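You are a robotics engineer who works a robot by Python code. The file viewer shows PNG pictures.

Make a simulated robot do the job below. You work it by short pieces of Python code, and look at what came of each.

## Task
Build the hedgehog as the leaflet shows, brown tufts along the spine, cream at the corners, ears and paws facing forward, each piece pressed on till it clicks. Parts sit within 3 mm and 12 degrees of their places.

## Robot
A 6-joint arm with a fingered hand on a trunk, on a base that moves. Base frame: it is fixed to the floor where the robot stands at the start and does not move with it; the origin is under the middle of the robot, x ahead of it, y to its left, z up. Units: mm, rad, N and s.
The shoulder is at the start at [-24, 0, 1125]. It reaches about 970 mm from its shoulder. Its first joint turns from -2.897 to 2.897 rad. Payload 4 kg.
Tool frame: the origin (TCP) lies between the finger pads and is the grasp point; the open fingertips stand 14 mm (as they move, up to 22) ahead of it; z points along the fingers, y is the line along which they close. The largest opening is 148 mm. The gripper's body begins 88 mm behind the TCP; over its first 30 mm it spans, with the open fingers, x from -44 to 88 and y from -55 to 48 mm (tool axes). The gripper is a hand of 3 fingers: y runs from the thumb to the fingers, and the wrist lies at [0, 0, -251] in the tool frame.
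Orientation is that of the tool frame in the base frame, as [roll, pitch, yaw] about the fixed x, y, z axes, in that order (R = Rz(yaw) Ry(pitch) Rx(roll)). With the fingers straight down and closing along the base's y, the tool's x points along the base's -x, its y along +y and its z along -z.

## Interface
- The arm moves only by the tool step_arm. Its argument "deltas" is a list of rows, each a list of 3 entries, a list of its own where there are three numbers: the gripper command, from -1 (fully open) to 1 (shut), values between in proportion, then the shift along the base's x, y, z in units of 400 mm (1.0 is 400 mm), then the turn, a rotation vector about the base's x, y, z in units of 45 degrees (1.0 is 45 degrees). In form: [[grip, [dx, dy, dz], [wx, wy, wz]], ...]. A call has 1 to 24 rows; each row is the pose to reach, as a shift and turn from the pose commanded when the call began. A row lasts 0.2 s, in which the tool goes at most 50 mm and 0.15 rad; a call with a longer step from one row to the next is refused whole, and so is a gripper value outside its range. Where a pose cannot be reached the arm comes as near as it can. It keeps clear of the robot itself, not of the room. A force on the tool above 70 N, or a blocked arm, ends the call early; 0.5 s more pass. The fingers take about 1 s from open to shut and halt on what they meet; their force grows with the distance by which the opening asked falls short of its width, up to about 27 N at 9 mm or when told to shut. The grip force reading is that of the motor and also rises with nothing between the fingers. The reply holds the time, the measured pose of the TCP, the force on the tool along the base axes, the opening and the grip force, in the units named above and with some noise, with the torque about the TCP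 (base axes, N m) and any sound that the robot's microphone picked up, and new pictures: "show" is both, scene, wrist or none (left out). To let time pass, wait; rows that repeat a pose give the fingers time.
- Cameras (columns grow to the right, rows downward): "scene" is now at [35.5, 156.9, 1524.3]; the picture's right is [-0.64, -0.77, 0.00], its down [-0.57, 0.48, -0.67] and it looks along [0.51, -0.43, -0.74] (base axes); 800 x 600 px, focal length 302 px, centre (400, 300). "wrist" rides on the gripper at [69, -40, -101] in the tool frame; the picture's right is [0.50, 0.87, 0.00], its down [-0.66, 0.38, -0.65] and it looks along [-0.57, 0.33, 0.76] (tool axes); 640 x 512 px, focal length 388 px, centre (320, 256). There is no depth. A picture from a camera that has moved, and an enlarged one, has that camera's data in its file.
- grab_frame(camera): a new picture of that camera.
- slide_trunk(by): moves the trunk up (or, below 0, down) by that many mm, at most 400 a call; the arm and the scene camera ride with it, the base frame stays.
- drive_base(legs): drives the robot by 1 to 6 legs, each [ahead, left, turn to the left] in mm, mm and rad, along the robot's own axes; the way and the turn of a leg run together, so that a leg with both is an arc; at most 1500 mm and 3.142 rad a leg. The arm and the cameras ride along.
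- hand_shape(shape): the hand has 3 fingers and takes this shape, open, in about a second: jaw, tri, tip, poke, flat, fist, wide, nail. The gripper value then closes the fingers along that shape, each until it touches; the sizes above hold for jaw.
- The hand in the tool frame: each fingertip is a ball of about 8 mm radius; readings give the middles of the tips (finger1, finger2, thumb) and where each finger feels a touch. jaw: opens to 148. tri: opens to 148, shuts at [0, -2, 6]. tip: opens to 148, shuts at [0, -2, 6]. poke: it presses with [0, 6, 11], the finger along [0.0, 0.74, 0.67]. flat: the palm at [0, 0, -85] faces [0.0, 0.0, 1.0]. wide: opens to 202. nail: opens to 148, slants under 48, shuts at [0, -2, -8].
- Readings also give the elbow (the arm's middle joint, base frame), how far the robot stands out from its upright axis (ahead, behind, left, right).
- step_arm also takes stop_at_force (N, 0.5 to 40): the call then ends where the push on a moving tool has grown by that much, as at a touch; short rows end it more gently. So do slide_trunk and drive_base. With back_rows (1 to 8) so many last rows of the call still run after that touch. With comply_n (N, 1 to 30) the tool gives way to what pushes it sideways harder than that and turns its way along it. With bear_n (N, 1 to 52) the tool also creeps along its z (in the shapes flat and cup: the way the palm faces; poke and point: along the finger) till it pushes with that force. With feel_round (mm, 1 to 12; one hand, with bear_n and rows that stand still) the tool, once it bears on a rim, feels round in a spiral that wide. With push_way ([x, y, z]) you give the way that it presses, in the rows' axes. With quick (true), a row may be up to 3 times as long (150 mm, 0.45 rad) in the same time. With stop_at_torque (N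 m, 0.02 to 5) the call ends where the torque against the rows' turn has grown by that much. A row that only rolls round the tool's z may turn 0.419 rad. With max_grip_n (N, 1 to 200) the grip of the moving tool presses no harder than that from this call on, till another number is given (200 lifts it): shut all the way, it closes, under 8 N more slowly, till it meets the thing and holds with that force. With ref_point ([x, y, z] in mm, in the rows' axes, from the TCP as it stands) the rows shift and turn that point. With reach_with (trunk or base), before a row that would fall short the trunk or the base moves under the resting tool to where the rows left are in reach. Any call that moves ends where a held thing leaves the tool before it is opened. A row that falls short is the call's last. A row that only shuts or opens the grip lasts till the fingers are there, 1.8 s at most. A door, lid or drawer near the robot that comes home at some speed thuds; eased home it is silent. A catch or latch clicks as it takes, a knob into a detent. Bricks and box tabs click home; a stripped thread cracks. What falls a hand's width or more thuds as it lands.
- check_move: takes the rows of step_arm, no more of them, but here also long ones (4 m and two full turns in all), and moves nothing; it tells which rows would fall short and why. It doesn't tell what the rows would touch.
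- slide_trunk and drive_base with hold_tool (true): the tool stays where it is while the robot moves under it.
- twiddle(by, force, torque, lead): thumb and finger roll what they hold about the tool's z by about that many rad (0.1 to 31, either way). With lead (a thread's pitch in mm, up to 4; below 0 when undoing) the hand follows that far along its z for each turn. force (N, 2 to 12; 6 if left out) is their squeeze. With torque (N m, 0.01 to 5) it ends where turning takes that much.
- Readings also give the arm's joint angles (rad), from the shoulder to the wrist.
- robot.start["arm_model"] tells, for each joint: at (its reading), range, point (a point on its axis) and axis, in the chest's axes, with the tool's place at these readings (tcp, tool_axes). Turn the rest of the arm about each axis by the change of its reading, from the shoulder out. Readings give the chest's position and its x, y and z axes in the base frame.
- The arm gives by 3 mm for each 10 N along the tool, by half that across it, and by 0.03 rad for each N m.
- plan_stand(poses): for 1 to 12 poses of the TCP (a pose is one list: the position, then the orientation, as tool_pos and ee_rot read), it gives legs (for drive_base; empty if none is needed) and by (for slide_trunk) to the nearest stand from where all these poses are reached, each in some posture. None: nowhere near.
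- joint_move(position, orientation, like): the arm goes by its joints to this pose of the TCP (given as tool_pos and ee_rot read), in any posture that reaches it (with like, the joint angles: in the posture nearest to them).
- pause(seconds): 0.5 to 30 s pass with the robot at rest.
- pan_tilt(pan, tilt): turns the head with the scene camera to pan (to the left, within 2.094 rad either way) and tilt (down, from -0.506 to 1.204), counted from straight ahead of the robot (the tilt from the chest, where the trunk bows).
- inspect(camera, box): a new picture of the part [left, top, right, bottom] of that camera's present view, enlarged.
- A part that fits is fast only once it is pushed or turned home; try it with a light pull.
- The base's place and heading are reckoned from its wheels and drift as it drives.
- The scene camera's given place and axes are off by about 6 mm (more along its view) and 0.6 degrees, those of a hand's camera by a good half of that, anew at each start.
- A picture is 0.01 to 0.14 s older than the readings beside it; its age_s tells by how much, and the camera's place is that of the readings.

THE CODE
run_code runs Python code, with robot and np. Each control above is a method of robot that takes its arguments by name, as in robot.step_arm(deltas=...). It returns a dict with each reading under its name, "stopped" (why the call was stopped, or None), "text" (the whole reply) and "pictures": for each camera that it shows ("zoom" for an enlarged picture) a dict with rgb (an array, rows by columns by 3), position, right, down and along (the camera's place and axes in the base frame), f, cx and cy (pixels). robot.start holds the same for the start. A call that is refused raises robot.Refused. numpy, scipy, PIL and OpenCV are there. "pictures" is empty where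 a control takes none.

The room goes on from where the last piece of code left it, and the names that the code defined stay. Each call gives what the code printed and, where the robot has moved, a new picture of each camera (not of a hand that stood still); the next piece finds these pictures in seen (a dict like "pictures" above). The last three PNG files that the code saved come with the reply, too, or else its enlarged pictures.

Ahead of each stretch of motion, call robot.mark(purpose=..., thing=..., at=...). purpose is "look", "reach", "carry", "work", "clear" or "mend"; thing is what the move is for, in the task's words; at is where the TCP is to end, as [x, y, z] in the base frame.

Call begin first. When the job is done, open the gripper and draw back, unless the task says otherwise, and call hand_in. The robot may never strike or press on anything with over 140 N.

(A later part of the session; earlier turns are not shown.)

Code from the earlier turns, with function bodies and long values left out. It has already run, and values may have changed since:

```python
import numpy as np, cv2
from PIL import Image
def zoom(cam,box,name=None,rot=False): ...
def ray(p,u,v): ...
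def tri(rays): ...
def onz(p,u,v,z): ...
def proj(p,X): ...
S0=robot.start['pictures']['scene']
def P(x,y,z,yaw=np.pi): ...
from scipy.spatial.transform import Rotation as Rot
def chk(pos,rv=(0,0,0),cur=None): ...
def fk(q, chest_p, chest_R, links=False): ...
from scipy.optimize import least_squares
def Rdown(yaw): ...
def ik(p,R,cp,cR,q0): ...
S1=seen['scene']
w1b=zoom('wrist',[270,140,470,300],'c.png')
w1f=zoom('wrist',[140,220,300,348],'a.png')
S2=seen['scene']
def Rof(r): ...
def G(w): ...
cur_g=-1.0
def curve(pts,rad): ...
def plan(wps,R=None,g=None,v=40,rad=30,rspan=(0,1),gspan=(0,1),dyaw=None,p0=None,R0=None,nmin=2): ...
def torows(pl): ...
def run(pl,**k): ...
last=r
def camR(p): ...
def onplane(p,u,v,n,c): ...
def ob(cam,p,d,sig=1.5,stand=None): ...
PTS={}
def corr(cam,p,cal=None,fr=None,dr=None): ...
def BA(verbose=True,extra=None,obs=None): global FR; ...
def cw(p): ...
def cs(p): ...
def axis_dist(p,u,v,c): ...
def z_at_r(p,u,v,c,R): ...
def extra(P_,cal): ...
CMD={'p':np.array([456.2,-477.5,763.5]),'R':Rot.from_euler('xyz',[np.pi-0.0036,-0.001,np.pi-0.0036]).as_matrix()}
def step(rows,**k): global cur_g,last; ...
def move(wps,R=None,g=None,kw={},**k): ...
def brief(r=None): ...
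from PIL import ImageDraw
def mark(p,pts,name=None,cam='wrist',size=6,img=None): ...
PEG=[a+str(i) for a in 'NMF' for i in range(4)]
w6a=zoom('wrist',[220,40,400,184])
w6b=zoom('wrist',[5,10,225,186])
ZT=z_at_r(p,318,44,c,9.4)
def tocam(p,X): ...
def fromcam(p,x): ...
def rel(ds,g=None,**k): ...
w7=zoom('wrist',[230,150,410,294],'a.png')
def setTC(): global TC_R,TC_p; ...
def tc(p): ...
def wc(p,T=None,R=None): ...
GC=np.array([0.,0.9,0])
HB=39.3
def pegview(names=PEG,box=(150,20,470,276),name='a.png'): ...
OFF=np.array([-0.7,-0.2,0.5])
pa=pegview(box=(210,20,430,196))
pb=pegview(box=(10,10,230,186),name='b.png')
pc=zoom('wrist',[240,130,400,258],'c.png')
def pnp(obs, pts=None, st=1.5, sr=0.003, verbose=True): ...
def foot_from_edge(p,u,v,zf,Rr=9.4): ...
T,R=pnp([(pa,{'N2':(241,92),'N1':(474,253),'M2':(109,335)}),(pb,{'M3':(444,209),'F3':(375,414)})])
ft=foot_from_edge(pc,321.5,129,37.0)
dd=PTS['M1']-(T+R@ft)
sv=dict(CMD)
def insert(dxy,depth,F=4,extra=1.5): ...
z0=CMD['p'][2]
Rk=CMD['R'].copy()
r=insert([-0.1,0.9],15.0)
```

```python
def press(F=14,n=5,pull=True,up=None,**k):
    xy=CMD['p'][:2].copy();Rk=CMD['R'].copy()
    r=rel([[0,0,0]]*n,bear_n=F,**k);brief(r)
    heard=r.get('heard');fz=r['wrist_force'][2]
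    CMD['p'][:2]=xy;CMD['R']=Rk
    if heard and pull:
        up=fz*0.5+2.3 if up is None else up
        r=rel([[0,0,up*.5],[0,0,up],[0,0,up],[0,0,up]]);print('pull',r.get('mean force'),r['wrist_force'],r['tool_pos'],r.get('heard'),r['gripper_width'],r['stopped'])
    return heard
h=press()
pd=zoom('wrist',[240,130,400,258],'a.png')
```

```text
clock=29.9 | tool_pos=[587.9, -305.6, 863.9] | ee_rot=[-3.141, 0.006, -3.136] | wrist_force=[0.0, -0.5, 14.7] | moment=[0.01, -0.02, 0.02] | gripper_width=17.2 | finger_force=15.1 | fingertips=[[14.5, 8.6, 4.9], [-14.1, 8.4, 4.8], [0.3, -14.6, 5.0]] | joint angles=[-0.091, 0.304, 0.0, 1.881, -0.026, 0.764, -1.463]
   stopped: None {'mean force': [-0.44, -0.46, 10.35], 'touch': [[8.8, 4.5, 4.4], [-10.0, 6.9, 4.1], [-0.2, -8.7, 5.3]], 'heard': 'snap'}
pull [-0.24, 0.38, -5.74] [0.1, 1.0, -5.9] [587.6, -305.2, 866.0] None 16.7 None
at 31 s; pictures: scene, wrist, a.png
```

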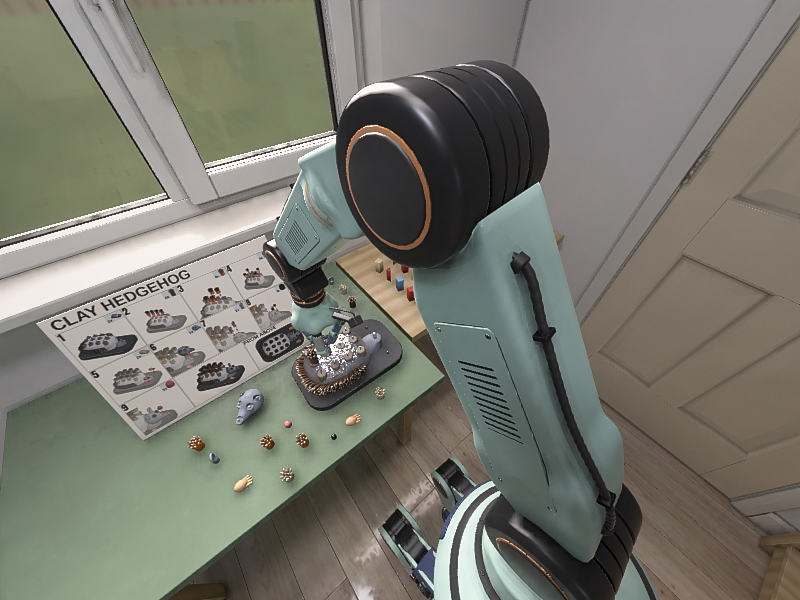

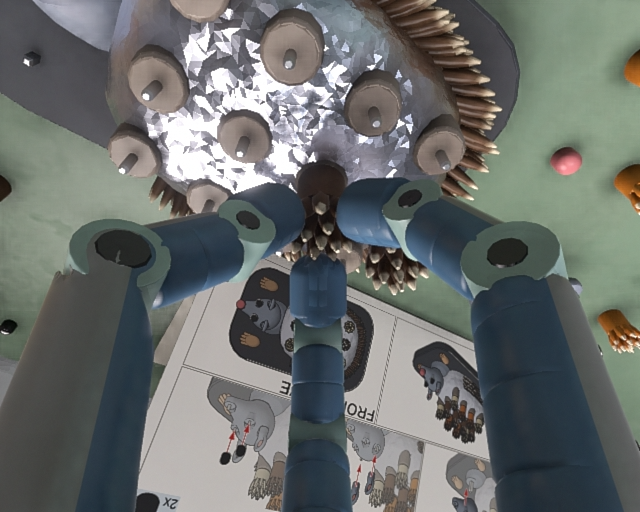

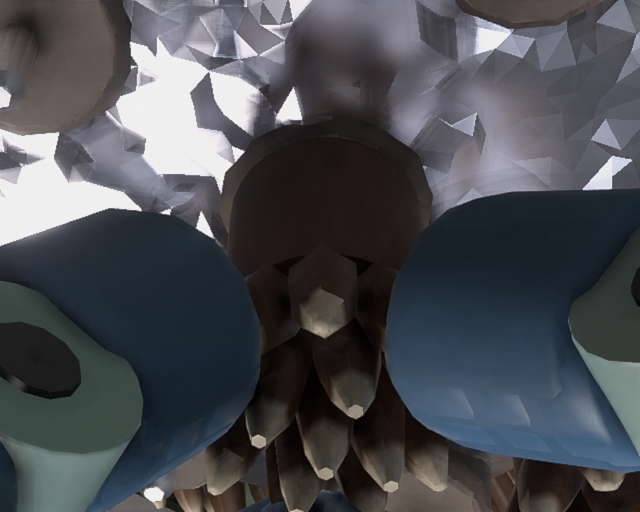

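```python
def press(F=14,n=5,pull=True,up=None,**k):
    xy=CMD['p'][:2].copy();Rk=CMD['R'].copy()
    r=rel([[0,0,0]]*n,bear_n=F,**k);brief(r)
    heard=r.get('heard');fz=r['wrist_force'][2]
    CMD['p'][:2]=xy;CMD['R']=Rk
    if heard and pull:
        up=fz*0.5+1.2 if up is None else up
        r=rel([[0,0,up*.5],[0,0,up],[0,0,up],[0,0,up]]);print('pull',r.get('mean force'),r['wrist_force'],r['tool_pos'],r.get('heard'),r['gripper_width'],r['stopped'])
    return heard
def release(w=33):
    r=rel([[0,0,0]],g=G(w));CMD['p'][2]=r['tool_pos'][2];print('released',r['tool_pos'],r['wrist_force'],r['gripper_width'])
robot.mark(purpose='clear',thing='brown tuft',at=[588,-304,900])
release()
r=move([[588.3,-304.3,900]],g=G(40),v=20);brief()
pre=zoom('wrist',[210,20,430,196]);pre2=zoom('wrist',[10,10,230,186])
robot.mark(purpose='reach',thing='brown tuft',at=[739,-464,777.5])
r0=last
r=robot.drive_base(legs=[[89,-133,0]]);last=r;print(r['text'])
```

```text
released [587.7, -305.3, 865.5] [0.2, 1.4, 0.5] 34.1
clock=33.4 | tool_pos=[586.9, -304.0, 904.1] | ee_rot=[-3.139, 0.004, -3.136] | wrist_force=[-0.8, 1.1, 0.2] | moment=[-0.01, 0.04, 0.03] | gripper_width=40.7 | finger_force=0.1 | fingertips=[[23.7, 14.1, 6.5], [-24.1, 14.3, 5.6], [0.2, -28.1, 6.0]] | joint angles=[-0.094, 0.239, 0.0, 1.85, -0.026, 0.862, -1.463]
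clock: 35.5
tool_pos: [676.8, -436.5, 904.7]
ee_rot: [-3.139, 0.003, -3.136]
wrist_force: [-0.1, -0.2, -0.1]
moment: [0.01, -0.01, -0.01]
gripper_width: 40.7
finger_force: 0.0
shape: jaw
fingertips: [[23.7, 14.1, 6.5], [-24.7, 13.7, 4.5], [0.2, -28.1, 6.0]]
joint angles: [-0.094, 0.239, 0.0, 1.85, -0.026, 0.862, -1.463]
elbow: [391.9, -466.9, 1350.5]
trunk travel left (down, up): [-175.0, 142.0]
robot x, y, heading: [238.2, -477.1, 0.002]
stands out: [502.0, 313.0, 358.0, 260.0]
chest position: [171.2, -480.0, 1030.7]
chest axes: [[0.9822, 0.004, -0.1876], [-0.0041, 1.0, 0.0002], [0.1876, 0.0005, 0.9823]]
head pan, tilt: [-0.7, 0.84]
at 36 s; pictures: scene, wrist, 100_zoom.png, 101_zoom.png
```

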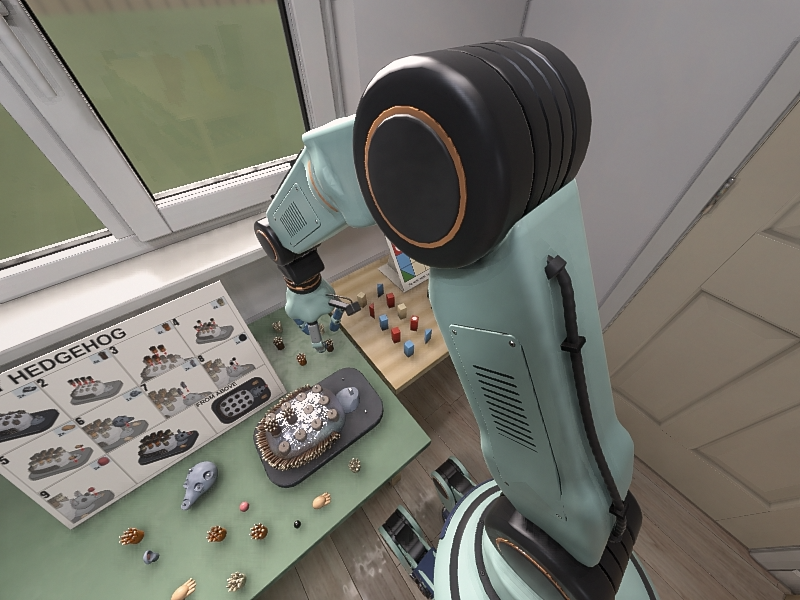

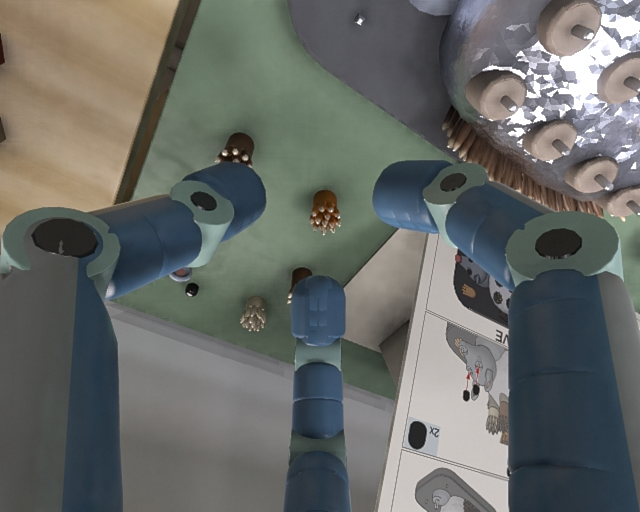

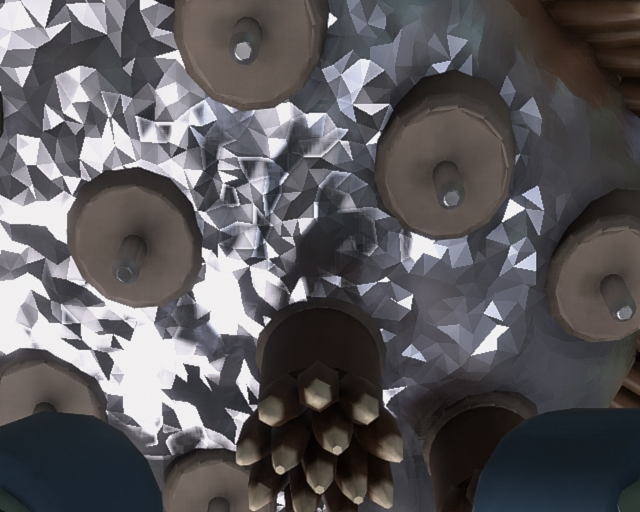

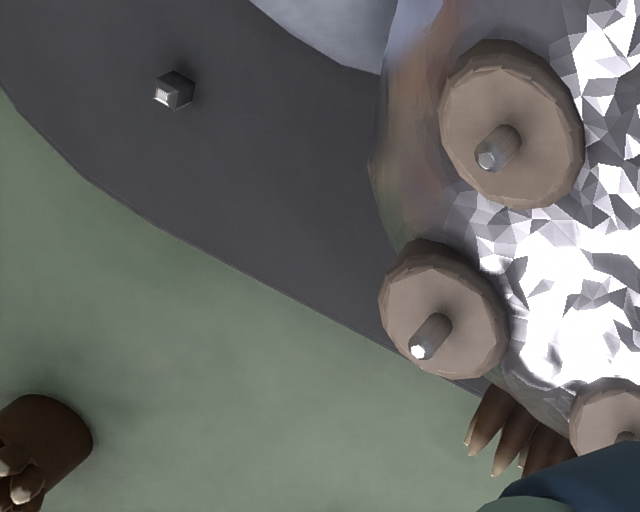

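```python
CMD['p']=np.array([677.6,-436.8,904.4]);CMD['R']=Rdown(np.pi)
STAND=2
pa=pegview(box=(450,10,640,162));pb=zoom('wrist',[160,120,360,280],'b.png');pc=zoom('wrist',[160,230,340,374],'c.png')
pe=zoom('wrist',[310,0,410,80])
```

```text
at 36 s; pictures: a.png, b.png, c.png
```

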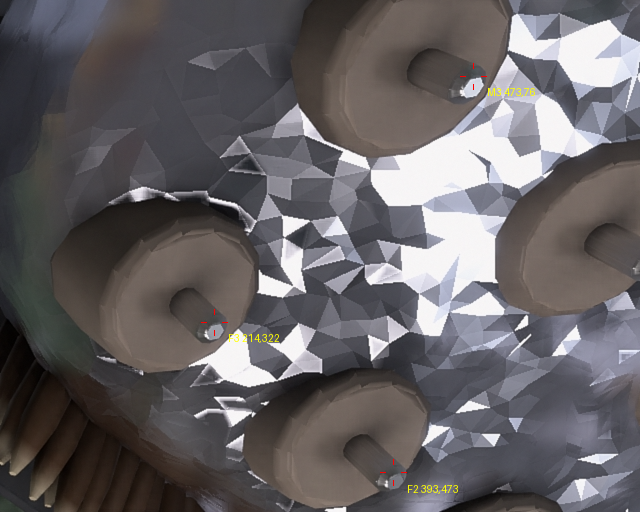

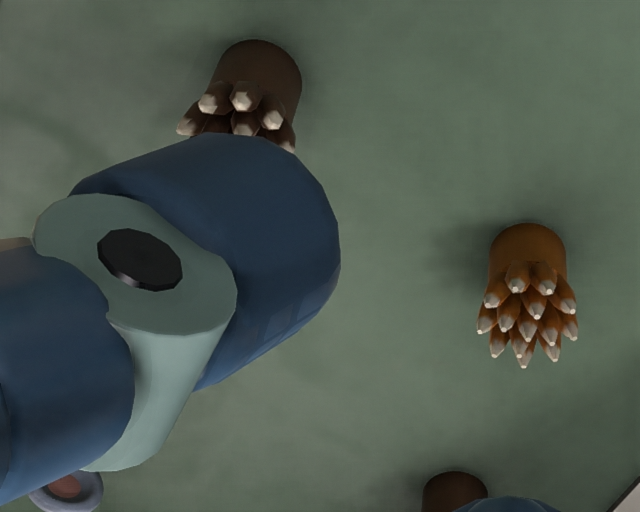

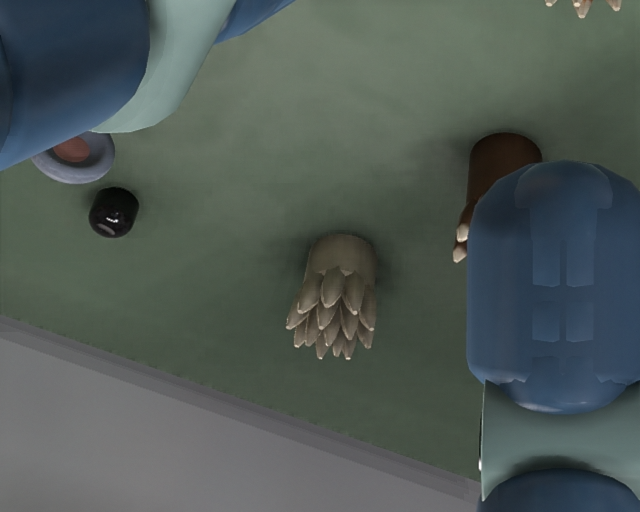

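```python
T,R=pnp([(pa,{'M3':(472,88),'F3':(214,331),'F2':(394,482)})],st=2.5)
print('new OFF',CMD['p']-T)
def circ(q,uvs,z,Rr=9.4):
    Xs=np.array([onz(q,u,v,z)[:2] for u,v in uvs]);m=Xs.mean(0);h=m-q['position'][:2];h/=np.linalg.norm(h)
    s=least_squares(lambda c:np.linalg.norm(Xs-c,axis=1)-Rr,m+h*Rr*.7);return s.x,np.round(s.fun,2)
POS={}
for n,p,uvs in [('bC',pb,[(263,39),(240,43),(285,50),(300,75)]),('r1',pb,[(528,222),(505,229),(552,230),(564,246),(492,246)]),('bD',pc,[(505,132),(480,139),(530,138)]),('cC',pc,[(343,233),(320,239),(365,240)])]:
    c,e=circ(wc(p,T,R),uvs,ZT);POS[n]=c;print(n,c,e)
print('russet tip z',axis_dist(wc(pb,T,R),527,338,POS['r1']))
print('check',onz(cw(w1f),256,170,ZT+HB),onz(cw(w1f),442,440,ZT+HB),circ(cw(w1f),[(283,69),(260,75),(305,80)],ZT),circ(cw(w1f),[(456,347),(437,354),(475,355)],ZT))
```

```text
pnp dT [-0.84 -0.62 -0.46] dR [-0.72  0.21 -0.3 ] res px [ 0.46 -0.41  0.4   0.99 -0.98 -0.6 ]
new OFF [0.14 0.42 0.96]
bC [ 742.15 -466.06] [ 0.23 -0.27  0.07 -0.19]
r1 [ 752.04 -390.31] [ 0.09  0.   -0.07 -0.06 -0.1 ]
bD [ 833.51 -367.05] [-0.17  0.12  0.12]
cC [ 890.18 -388.56] [ 0.13 -0.09 -0.09]
russet tip z (np.float64(0.35619543624678607), np.float64(775.4268879835369))
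check [ 741.06 -464.87  779.85] [ 830.42 -366.61  779.85] (array([ 743.52, -464.42]), array([ 0.19, -0.14, -0.15])) (array([ 835.49, -364.23]), array([ 0.47, -0.36, -0.38]))
at 36 s; pictures: none, as the robot has not moved
```

```python
OFF=np.array([0.,0.2,0.8])
def goto_pick(xy,z,R,via,w=38,**k):
    p=np.array([xy[0]+OFF[0],xy[1]+OFF[1],z+OFF[2]])-R@GC
    return move(list(via)+[p],R,G(w),**k)
robot.mark(purpose='reach',thing='brown tuft',at=[742,-466,763])
r=goto_pick([742,-465.8],762.5,Rdown(np.pi),[[742,-466.5,850]],rad=45);brief()
pa=zoom('wrist',[240,170,400,298],'a.png')
```

```text
clock=37.1 | tool_pos=[741.4, -465.5, 762.8] | ee_rot=[-3.139, 0.003, -3.136] | wrist_force=[0.9, -0.3, -0.1] | moment=[0.02, 0.01, 0.02] | gripper_width=38.9 | finger_force=0.0 | fingertips=[[23.3, 12.6, 6.1], [-23.2, 12.9, 5.8], [-0.1, -27.0, 5.2]] | joint angles=[-0.023, 0.613, 0.0, 1.663, -0.009, 0.677, -1.541]
at 37 s; pictures: scene, wrist, a.png
```

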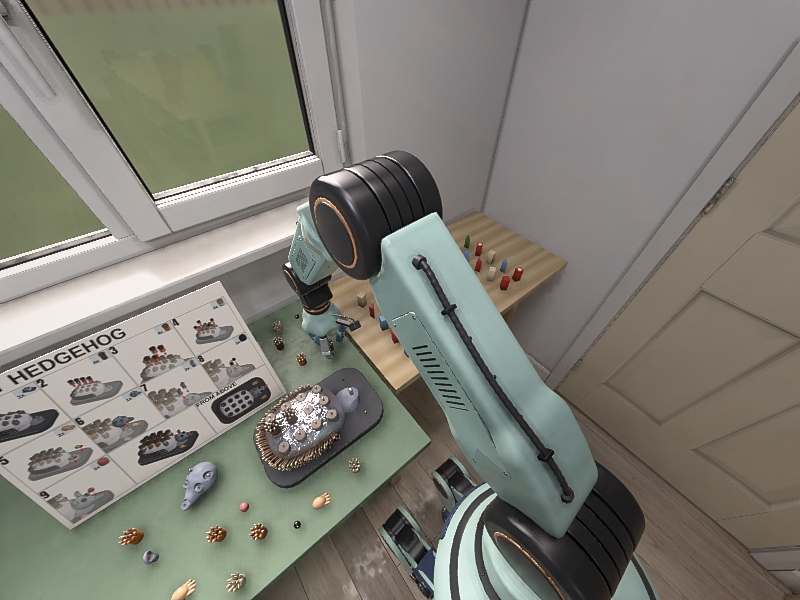

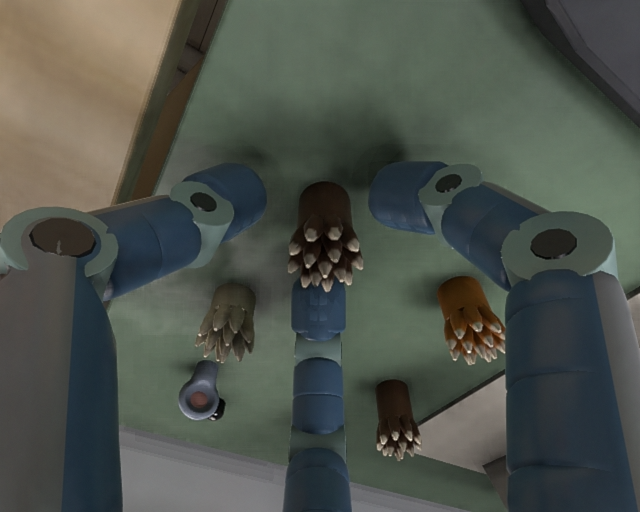

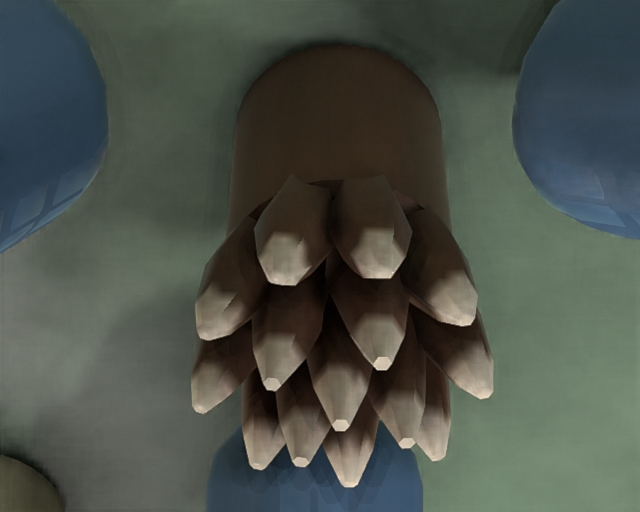

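```python
viewC=dict(T=CMD['p']-OFF,R=CMD['R'].copy())
vC1=zoom('wrist',[130,270,320,422],'b.png');vC2=zoom('wrist',[310,265,560,465])
def centre_grip(p,u,v,H,F=15,w=30):
    zt=CMD['p'][2]-OFF[2]
    # plane of the tuft top in the world, seen with the commanded pose
    X=onz(wc(p,CMD['p']-OFF,CMD['R']),u,v,ZT+H)
    d=X-(CMD['p']-OFF+CMD['R']@GC);d[2]=0;print('centre by',d)
    r=step([[G(w),list(map(float,d/400)),[0,0,0]],[1.0,list(map(float,d/400)),[0,0,0]]],max_grip_n=F);brief()
    return CMD['p'][2]-OFF[2]-ZT
robot.mark(purpose='reach',thing='brown tuft',at=[741,-465,763])
zf=centre_grip(pa,341,425,HB);print('foot',zf)
def carry(peg,zf,R,lift=None,via=(),hover=5,**k):
    P_=PTS[peg]+OFF-R@np.array([GC[0],GC[1],zf]);P_[2]+=hover
    top=max(P_[2]+12,lift or 0)
    robot.mark(purpose='carry',thing=THING,at=[float(x) for x in P_-[0,0,15]])
    wps=[[CMD['p'][0],CMD['p'][1],top]]+list(via)+[[P_[0],P_[1],top],P_]
    k.setdefault('rad',[45]+[40]*len(via)+[10])
    r=move(wps,R,**k);brief();return r
THING='brown tuft'
if 13<last['gripper_width']<19:
    r=carry('M2',zf,Rdown(np.pi),lift=885)
    pa=pegview(box=(210,20,470,228));pc=zoom('wrist',[240,130,400,258],'c.png')
```

```text
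centre by [-1.01  0.9   0.  ]
clock=38.6 | tool_pos=[740.4, -465.5, 761.6] | ee_rot=[-3.139, 0.003, -3.136] | wrist_force=[0.3, 0.7, 0.1] | moment=[0.01, 0.0, 0.03] | gripper_width=16.3 | finger_force=14.7 | fingertips=[[14.4, 7.7, 4.9], [-12.2, 6.7, 5.7], [0.0, -14.6, 4.7]] | joint angles=[-0.023, 0.607, 0.0, 1.672, -0.009, 0.672, -1.541]
   stopped: None {'touch': [[9.9, 5.1, 5.0], [-6.5, 4.9, 4.6], [-0.2, -9.2, 4.9]]}
foot 21.946179031070983
clock=41.3 | tool_pos=[586.6, -337.8, 868.4] | ee_rot=[-3.139, 0.003, -3.136] | wrist_force=[-0.7, 0.0, -0.4] | moment=[0.04, 0.02, 0.0] | gripper_width=16.3 | finger_force=14.8 | fingertips=[[14.4, 7.7, 4.9], [-12.2, 6.7, 5.7], [-0.5, -13.5, 4.6]] | joint angles=[-0.372, 0.173, 0.0, 2.114, -0.112, 0.681, -1.117]
   stopped: None {'touch': [[8.6, 4.6, 5.1], [-6.6, 4.4, 5.0], [-0.1, -9.1, 5.1]]}
at 41 s; pictures: scene, wrist, b.png, a.png, c.png
```

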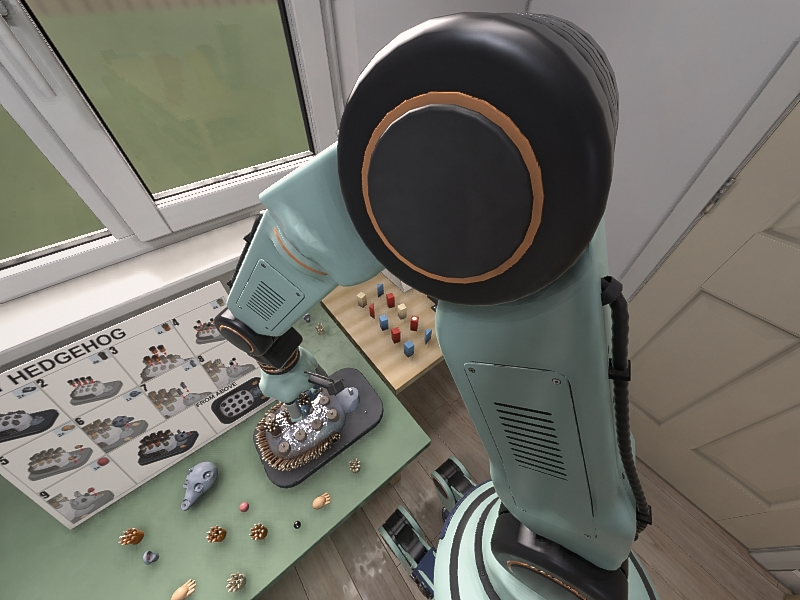

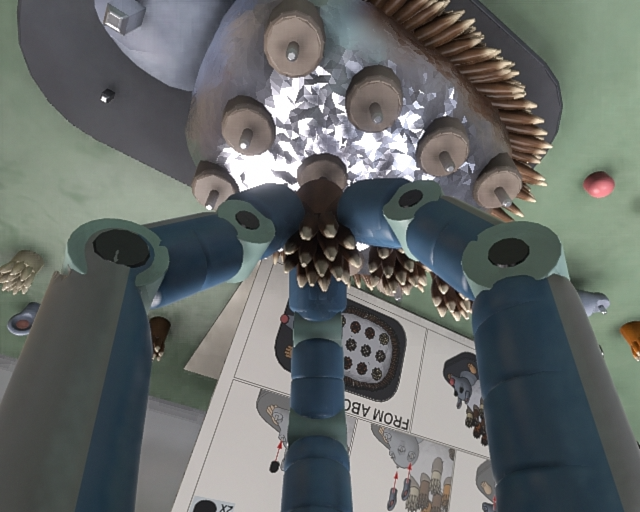

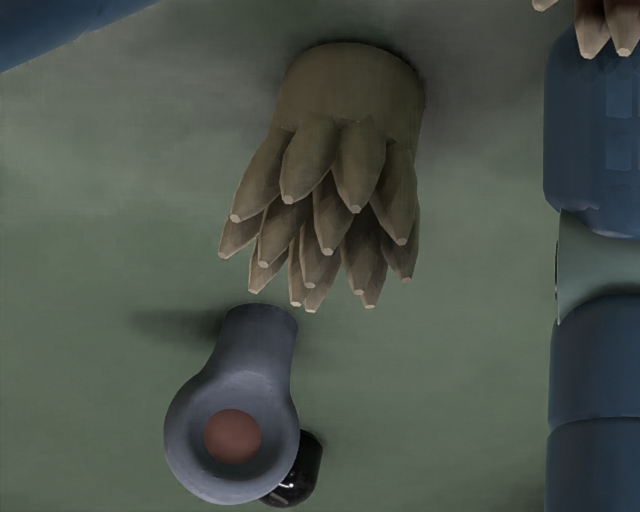

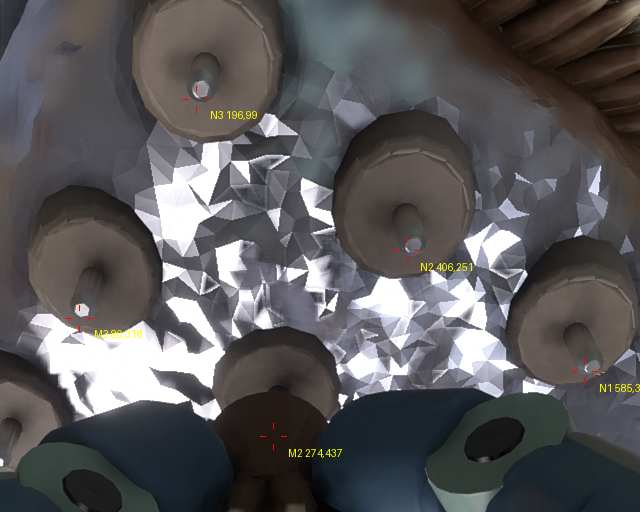

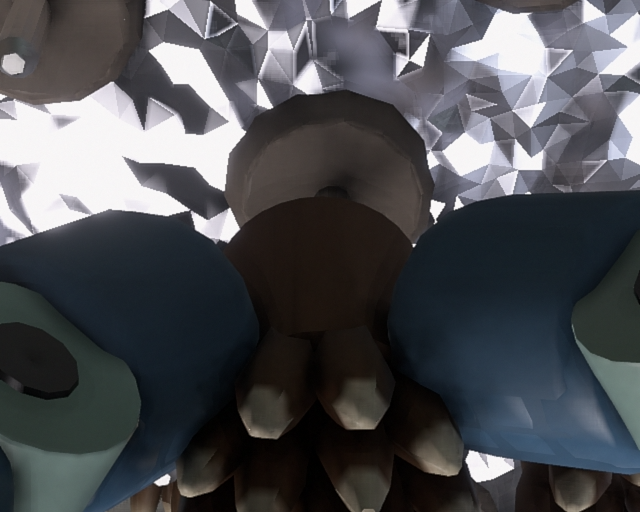

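```python
def place(peg,obs,edge,zf,pegL=10.6,F=14,go=True,ft=None,**k):
    T,R=pnp(obs)
    if ft is None: ft=foot_from_edge(*edge,zf)
    dd=PTS[peg]-(T+R@ft);print('foot',ft,'to peg',dd,'OFF now',CMD['p']-T)
    if not go or np.linalg.norm(dd[:2])>3.5: return None
    z0=CMD['p'][2];Rk=CMD['R'].copy();depth=-dd[2]+pegL
    robot.mark(purpose='work',thing=THING,at=[float(x) for x in CMD['p']+[dd[0],dd[1],-depth]])
    r=insert(dd[:2],depth,extra=0.5);CMD['R']=Rk;brief();went=z0-r['tool_pos'][2];print('went',went,'of',depth)
    if went<depth-3.0: print('NOT IN');return None
    return press(F,**k)
h=place('M2',[(pa,{'N3':(200,89),'N2':(413,245),'M3':(82,309),'N1':(591,368)})],(pc,319,197),zf)
pd=zoom('wrist',[240,130,400,258],'a.png')
```

```text
pnp dT [ 1.35  0.22 -0.59] dR [-1.07 -1.03  3.22] res px [ 0.51  0.3  -0.95 -1.29  0.1   1.98  0.26 -0.9 ]
foot [ 0.88 -0.34 21.95] to peg [-0.5   1.04 -4.41] OFF now [-1.35 -0.02  1.39]
clock=43.2 | tool_pos=[585.7, -337.5, 853.6] | ee_rot=[-3.139, 0.004, -3.135] | wrist_force=[2.5, 0.3, 0.6] | moment=[0.02, -0.04, 0.01] | gripper_width=16.2 | finger_force=15.3 | fingertips=[[14.5, 6.9, 5.4], [-11.0, 7.6, 5.0], [-0.5, -13.5, 4.6]] | joint angles=[-0.372, 0.201, 0.0, 2.124, -0.119, 0.639, -1.11]
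   stopped: None {'touch': [[9.7, 5.5, 5.3], [-7.8, 4.9, 5.0], [-0.1, -8.6, 5.1]]}
went 15.180060023007172 of 15.010778388083486
clock=44.4 | tool_pos=[586.1, -337.5, 849.1] | ee_rot=[3.141, 0.007, -3.136] | wrist_force=[3.9, 0.4, 13.3] | moment=[-0.01, -0.06, 0.03] | gripper_width=16.2 | finger_force=15.1 | fingertips=[[12.7, 7.5, 5.0], [-12.5, 7.6, 5.3], [-0.5, -13.5, 4.6]] | joint angles=[-0.37, 0.209, 0.0, 2.126, -0.119, 0.628, -1.112]
   stopped: None {'mean force': [3.19, 0.46, 9.16], 'touch': [[9.6, 4.6, 5.8], [-6.9, 4.8, 5.2], [-0.3, -8.3, 4.3]], 'heard': 'snap'}
pull [4.51, 0.21, -3.48] [4.4, -0.1, -4.4] [587.1, -336.7, 850.3] None 15.3 None
at 45 s; pictures: scene, wrist, a.png
```

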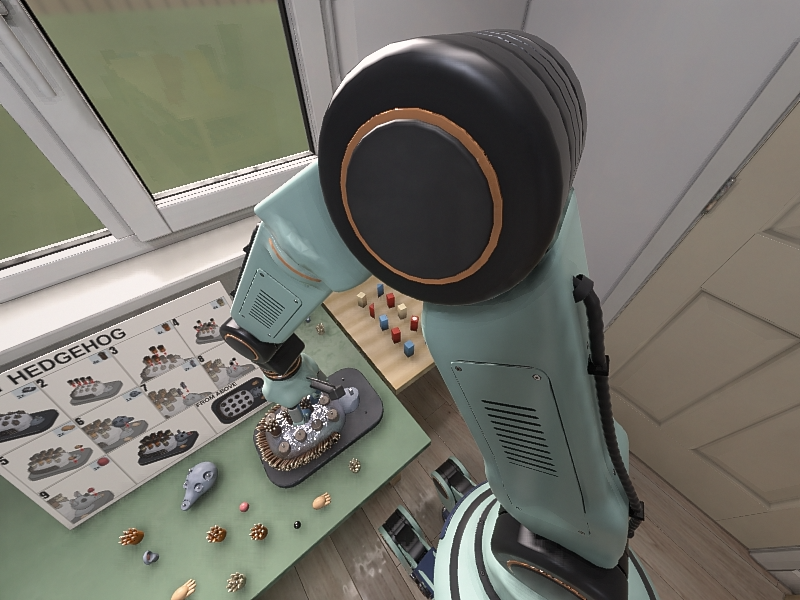

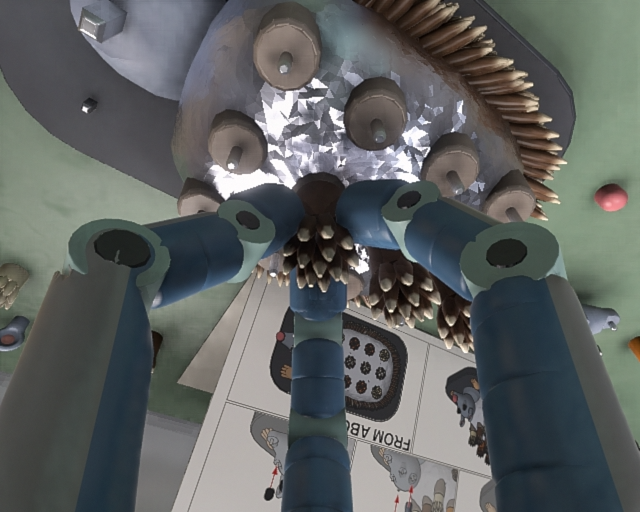

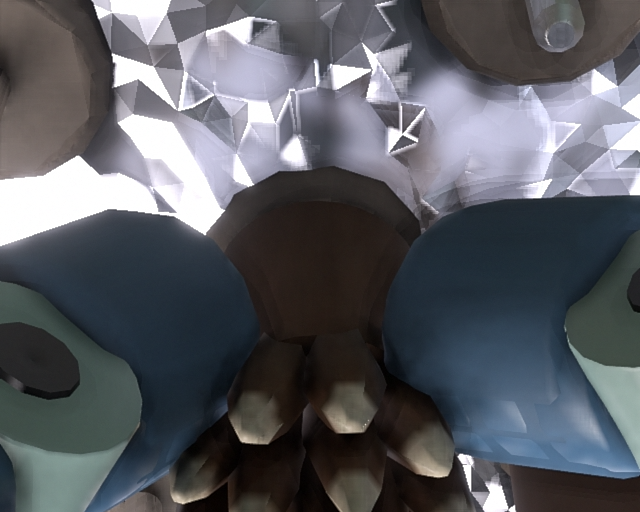

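```python
sz=zoom('scene',[190,255,260,308],'a.png')
sz2=zoom('scene',[100,440,340,600],'b.png')
Wn=wc(seen['wrist'],CMD['p']-OFF-[0,0,2],CMD['R'])
def chk2(p,R):
    d=(np.array(p)-CMD['p'])/400;rv=Rot.from_matrix(R@CMD['R'].T).as_rotvec()/(np.pi/4)
    return robot.check_move(deltas=[[cur_g,list(map(float,d)),list(map(float,rv))]])['text'].split('\n')[0]
for p in [(485,-169,770),(485,-169,880),(528,-109,770),(600,0,770),(455,-125,770),(459,-354,770),(459,-354,860),(450,-275,752),(491,-33,752),(449,-217,752),(900,-449,752),(556,-268,880)]:
    print(p,chk2(p,Rdown(np.pi)))
```

```text
(485, -169, 770) every row is in reach
(485, -169, 880) every row is in reach
(528, -109, 770) every row is in reach
(600, 0, 770) every row is in reach
(455, -125, 770) every row is in reach
(459, -354, 770) every row is in reach
(459, -354, 860) every row is in reach
(450, -275, 752) every row is in reach
(491, -33, 752) every row is in reach
(449, -217, 752) every row is in reach
(900, -449, 752) every row is in reach
(556, -268, 880) every row is in reach
at 45 s; pictures: scene, wrist, a.png, b.png
```

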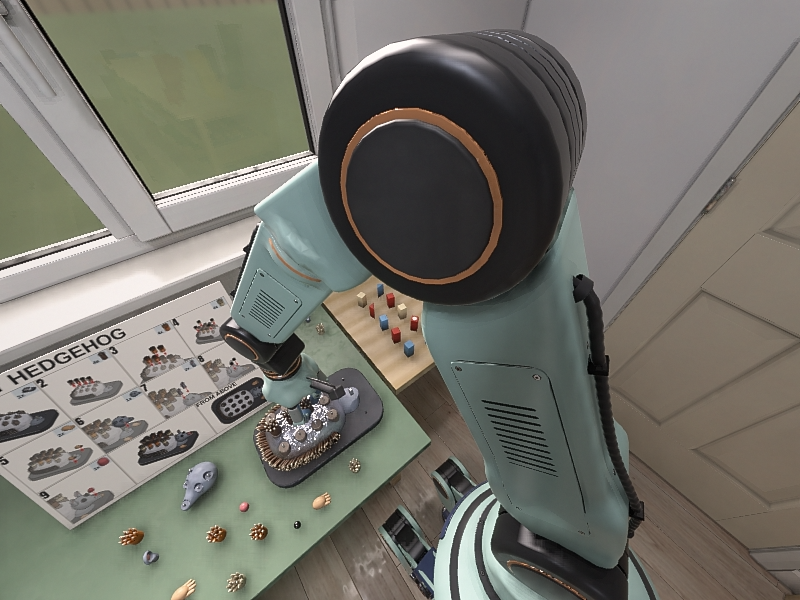

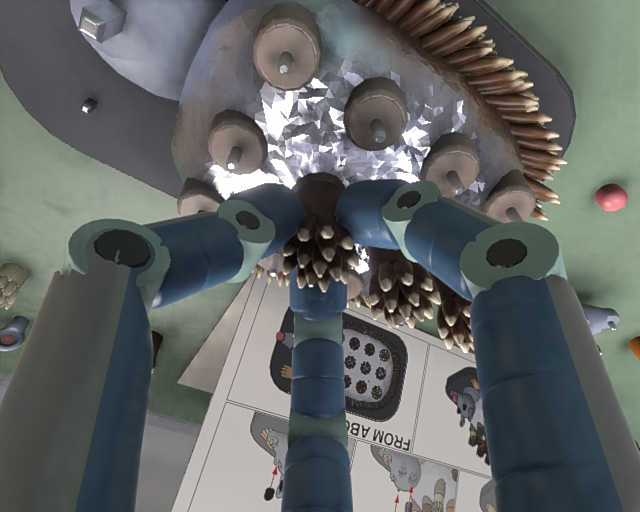

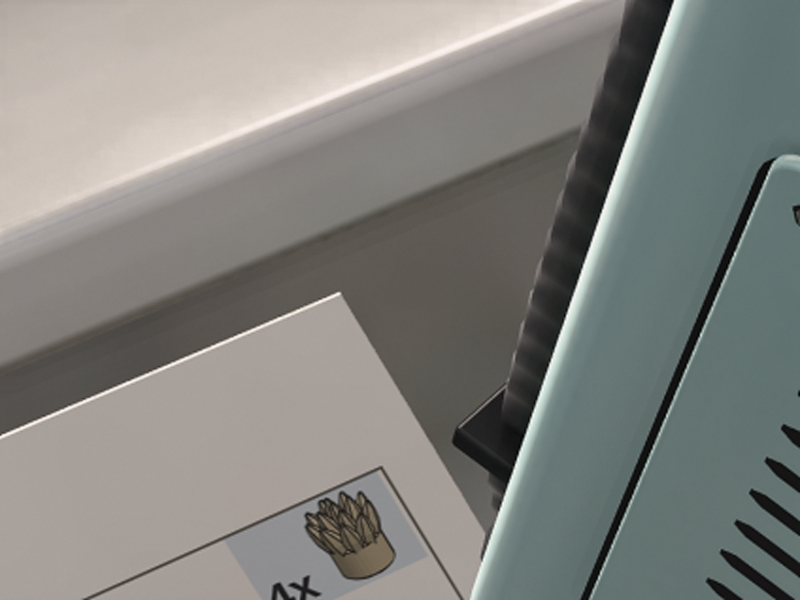

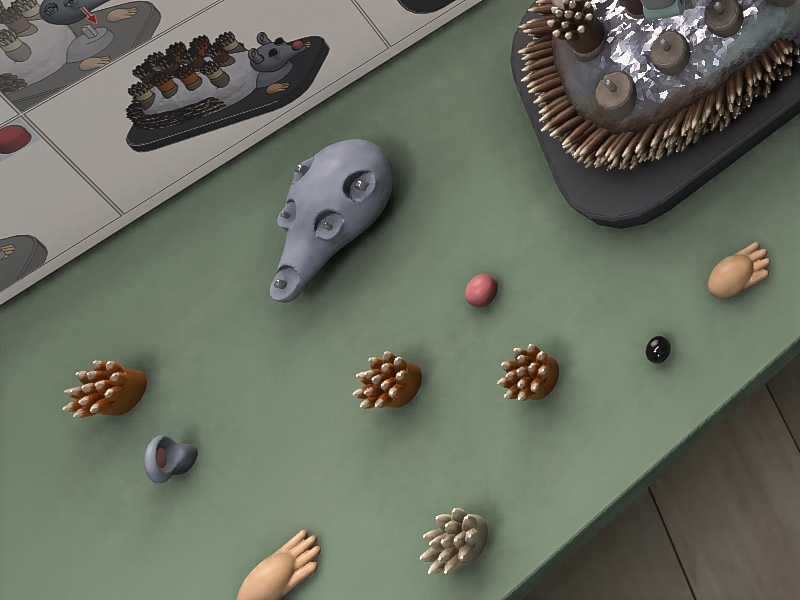

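```python
sL=sz2
c=lambda p:corr('scene',p)
print(tri([ray(c(S0),354.7,199),ray(c(S1),275.5,266),ray(c(S2),264.5,235),ray(c(sz),340,292)]))
print(onz(cw(w1b),176,410,ZT+3),onz(Wn,178,382,ZT+2))
for uv in [(172,511),(215,380)]: print(onplane(Wn,*uv,np.array([0,1.,0]),-318))
q=wc(vC1,viewC['T'],viewC['R'])
POS['cB'],e=circ(q,[(352,42),(310,48),(395,56),(420,80)],ZT);print('cB',POS['cB'],e,axis_dist(q,312,283,POS['cB']))
Image.fromarray(vC2['rgb']).save('a.png')
```

```text
(array([ 837.52, -321.59, 1015.55]), [1.0195066904443555, 2.3750332301955406, 0.9465552733810157, 1.7468655216677291])
[ 705.37 -319.33  743.55] [ 893.8  -326.71  742.55]
[ 807.22 -318.    875.6 ]
[ 773.86 -318.    801.03]
cB [ 805.6  -474.97] [-0.    0.05 -0.09  0.09] (np.float64(-0.27603413104160907), np.float64(771.7244129771295))
at 45 s; pictures: a.png
```

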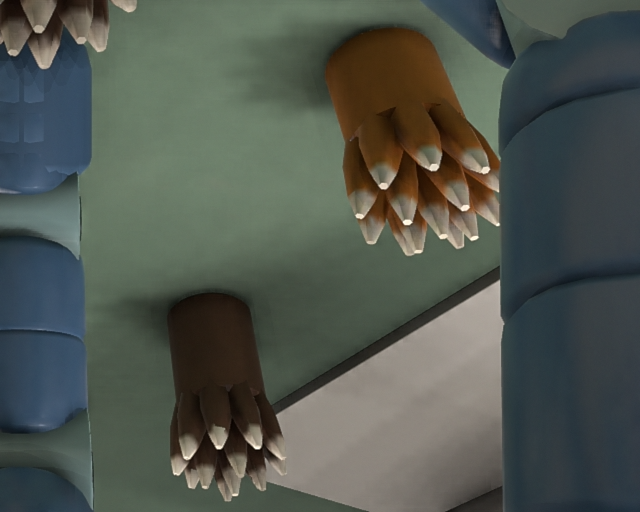

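```python
q=wc(vC2,viewC['T'],viewC['R'])
print(circ(q,[(208,292),(180,299),(238,298),(249,311),(168,313)],ZT),circ(q,[(378,27),(345,38),(410,30),(328,65)],ZT))
GP=np.array([0.2,0.4,5.3])   # middle of the three fingertips in the tool frame
def Rt(yaw_deg,tilt_deg=0,lean_deg=0):
    # hand's top leans toward base direction lean_deg
    a=np.radians(lean_deg);ax=np.array([-np.sin(a),np.cos(a),0])
    return Rot.from_rotvec(ax*np.radians(tilt_deg)).as_matrix()@Rdown(np.radians(yaw_deg))
def goto_pick(xy,h,R,via,w=38,up=30,**k):
    p=np.array([xy[0],xy[1],ZT+h])+OFF-R@GP
    robot.mark(purpose='reach',thing=THING,at=[float(x) for x in p])
    r=move(list(via)+[p+[0,0,up],p],R,G(w),**k);brief();return r
def centre_grip(p,u,v,H,F=15,w=30,dz=0):
    T=CMD['p']-OFF;R=CMD['R']
    X=onz(wc(p,T,R),u,v,ZT+H)
    d=X-(T+R@GP);d[2]=dz;print('seen at',X,'centre by',d)
    assert np.linalg.norm(d)<6
    r=step([[G(w),list(map(float,d/400)),[0,0,0]],[1.0,list(map(float,d/400)),[0,0,0]]],max_grip_n=F);brief()
    return CMD['p'][2]-OFF[2]-ZT
def release(w=33):
    r=rel([[0,0,0]],g=G(w));print('released',r['tool_pos'],r['wrist_force'],r['gripper_width'])
def resync():
    dz=last['tool_pos'][2]-CMD['p'][2];CMD['p'][2]+=dz;print('z resync',dz,'xy err',np.array(last['tool_pos'][:2])-CMD['p'][:2])
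robot.mark(purpose='clear',thing='brown tuft',at=[586,-337,895])
release()
CMD['p'][2]=last['tool_pos'][2]+2
RD=Rt(180,8,270)
OFF=np.array([-0.3,0.,0.8])
p=np.array([833.3,-366.6,ZT+30])+OFF-RD@GP
robot.mark(purpose='reach',thing='brown tuft',at=[float(x) for x in p])
x0,y0=CMD['p'][:2]
r=move([[x0,y0,905],[730,-425,880],[826,-405,822],p+[0,0,36]],RD,G(38),rad=[18,60,25],rspan=(0.15,0.7));brief();resync()
pa=zoom('wrist',[240,110,400,238],'a.png');sz=zoom('scene',[200,230,360,380],'b.png')
```

```text
(array([ 832.58, -365.76]), array([ 0.04,  0.15, -0.18,  0.06, -0.18])) (array([ 750.73, -389.28]), array([ 0.01,  0.41, -0.32, -0.43]))
released [587.4, -336.6, 850.1] [0.0, -0.5, 0.6] 34.5
clock=50.3 | tool_pos=[832.7, -366.5, 813.3] | ee_rot=[3.003, 0.002, -3.134] | wrist_force=[0.3, 0.5, -0.3] | moment=[0.0, -0.01, 0.03] | gripper_width=37.8 | finger_force=0.1 | fingertips=[[23.2, 12.9, 5.7], [-23.2, 12.9, 6.3], [0.1, -27.1, 5.5]] | joint angles=[-0.122, 0.75, 0.0, 1.204, 0.138, 0.986, -1.531]
z resync 0.7534275071246839 xy err [-0.5   1.23]
at 50 s; pictures: scene, wrist, a.png, b.png
```

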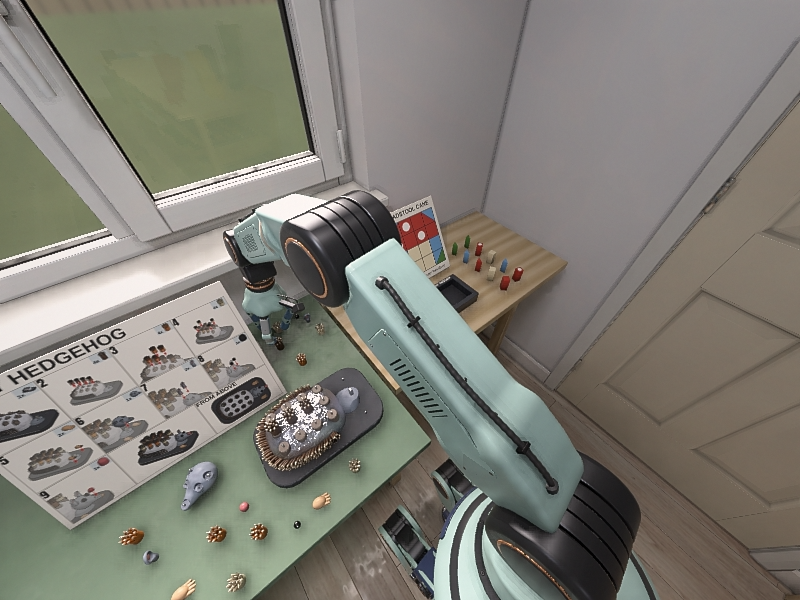

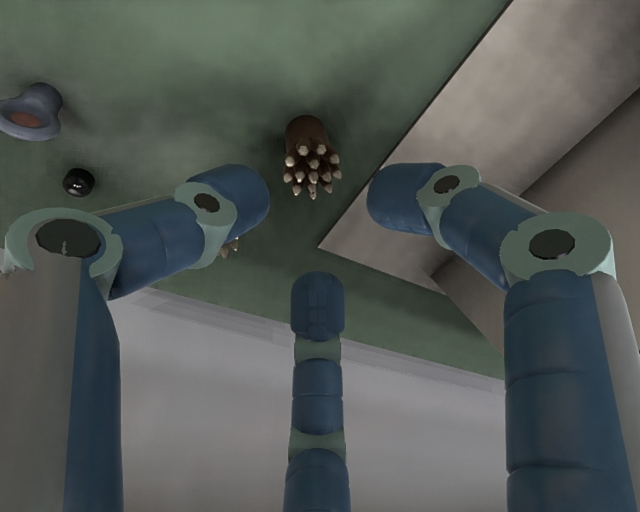

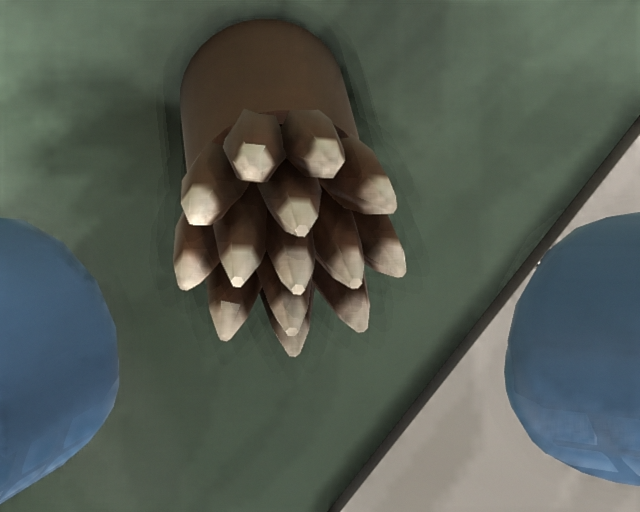

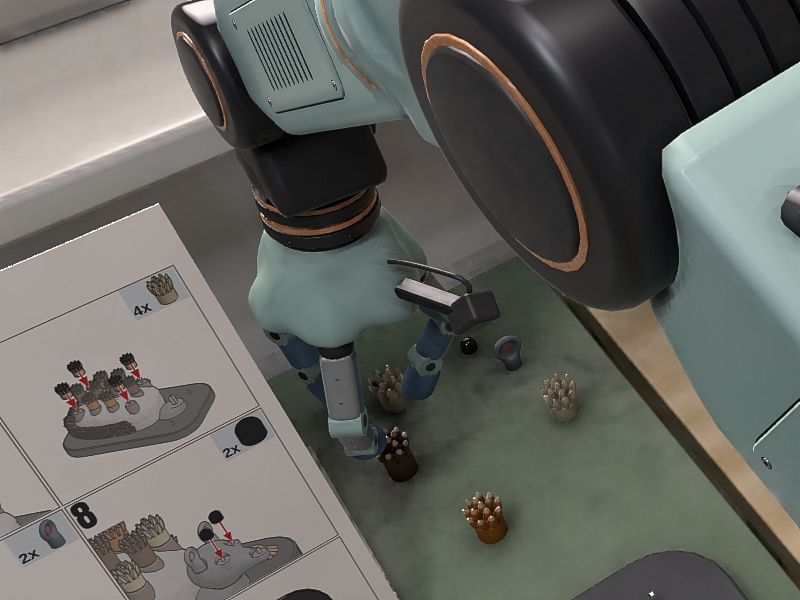

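```python
viewD=dict(T=CMD['p']-OFF,R=CMD['R'].copy());vD1=zoom('wrist',[0,70,170,206],'b.png')
X=onz(wc(pa,CMD['p']-OFF,CMD['R']),298,289,ZT+HB);print(X)
p=np.array([X[0],X[1],ZT+30])+OFF-RD@GP
r=move([p],RD,v=18,kw=dict());brief()
pa=zoom('wrist',[240,150,400,278],'a.png')
```

```text
[ 831.84 -366.29  779.85]
clock=51.3 | tool_pos=[831.6, -366.7, 776.0] | ee_rot=[3.003, 0.004, -3.132] | wrist_force=[0.1, 0.6, 0.7] | moment=[-0.01, 0.01, 0.01] | gripper_width=37.8 | finger_force=0.0 | fingertips=[[23.2, 12.9, 5.7], [-23.2, 12.9, 6.3], [0.1, -27.1, 5.5]] | joint angles=[-0.12, 0.799, 0.0, 1.222, 0.147, 0.92, -1.545]
at 51 s; pictures: scene, wrist, b.png, a.png
```

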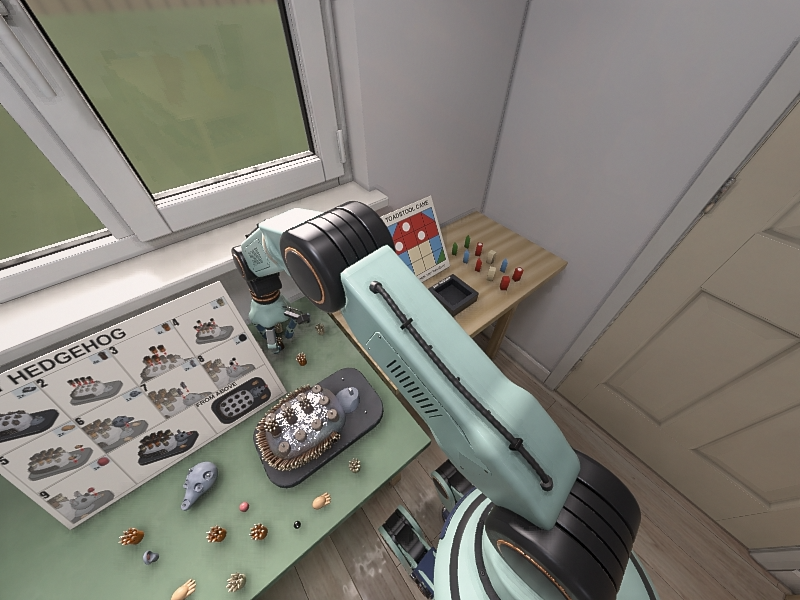

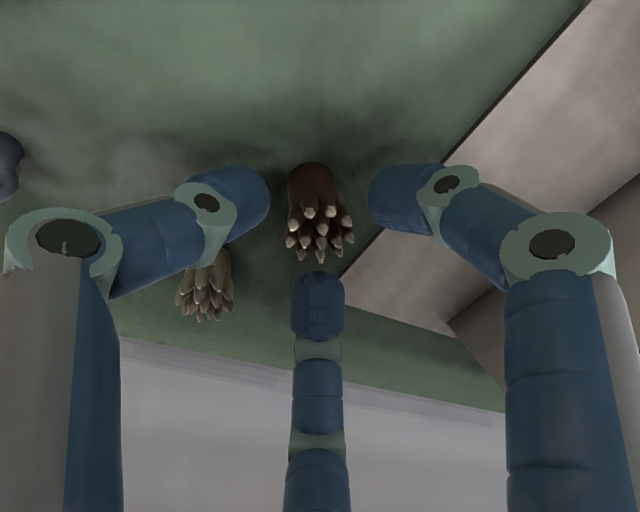

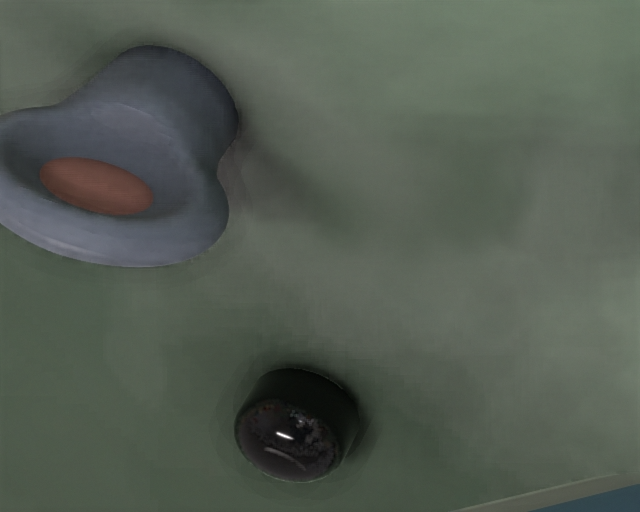

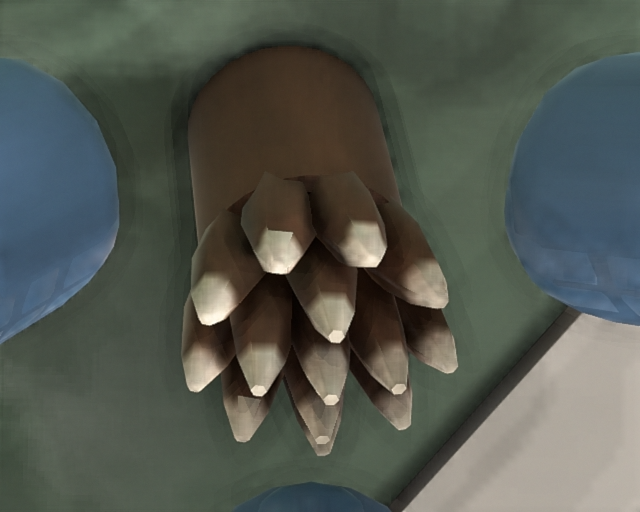

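```python
vD2=zoom('wrist',[150,230,270,326]);viewD2=dict(T=CMD['p']-OFF,R=CMD['R'].copy())
vz=centre_grip(pa,332,400,HB)
pb=zoom('wrist',[240,150,400,278],'a.png')
```

```text
seen at [ 832.25 -366.23  779.85] centre by [0.41 0.06 0.  ]
clock=53.0 | tool_pos=[831.5, -366.5, 776.2] | ee_rot=[3.001, 0.004, -3.132] | wrist_force=[-0.1, 0.0, 0.5] | moment=[0.02, 0.0, 0.01] | gripper_width=18.5 | finger_force=15.3 | fingertips=[[15.2, 8.6, 5.0], [-14.1, 8.2, 5.0], [0.3, -14.6, 5.8]] | joint angles=[-0.12, 0.798, 0.0, 1.222, 0.147, 0.92, -1.545]
   stopped: None {'touch': [[10.7, 7.0, 8.1], [-8.9, 6.3, 7.6], [1.5, -8.4, 4.9]]}
at 53 s; pictures: scene, wrist, a.png
```

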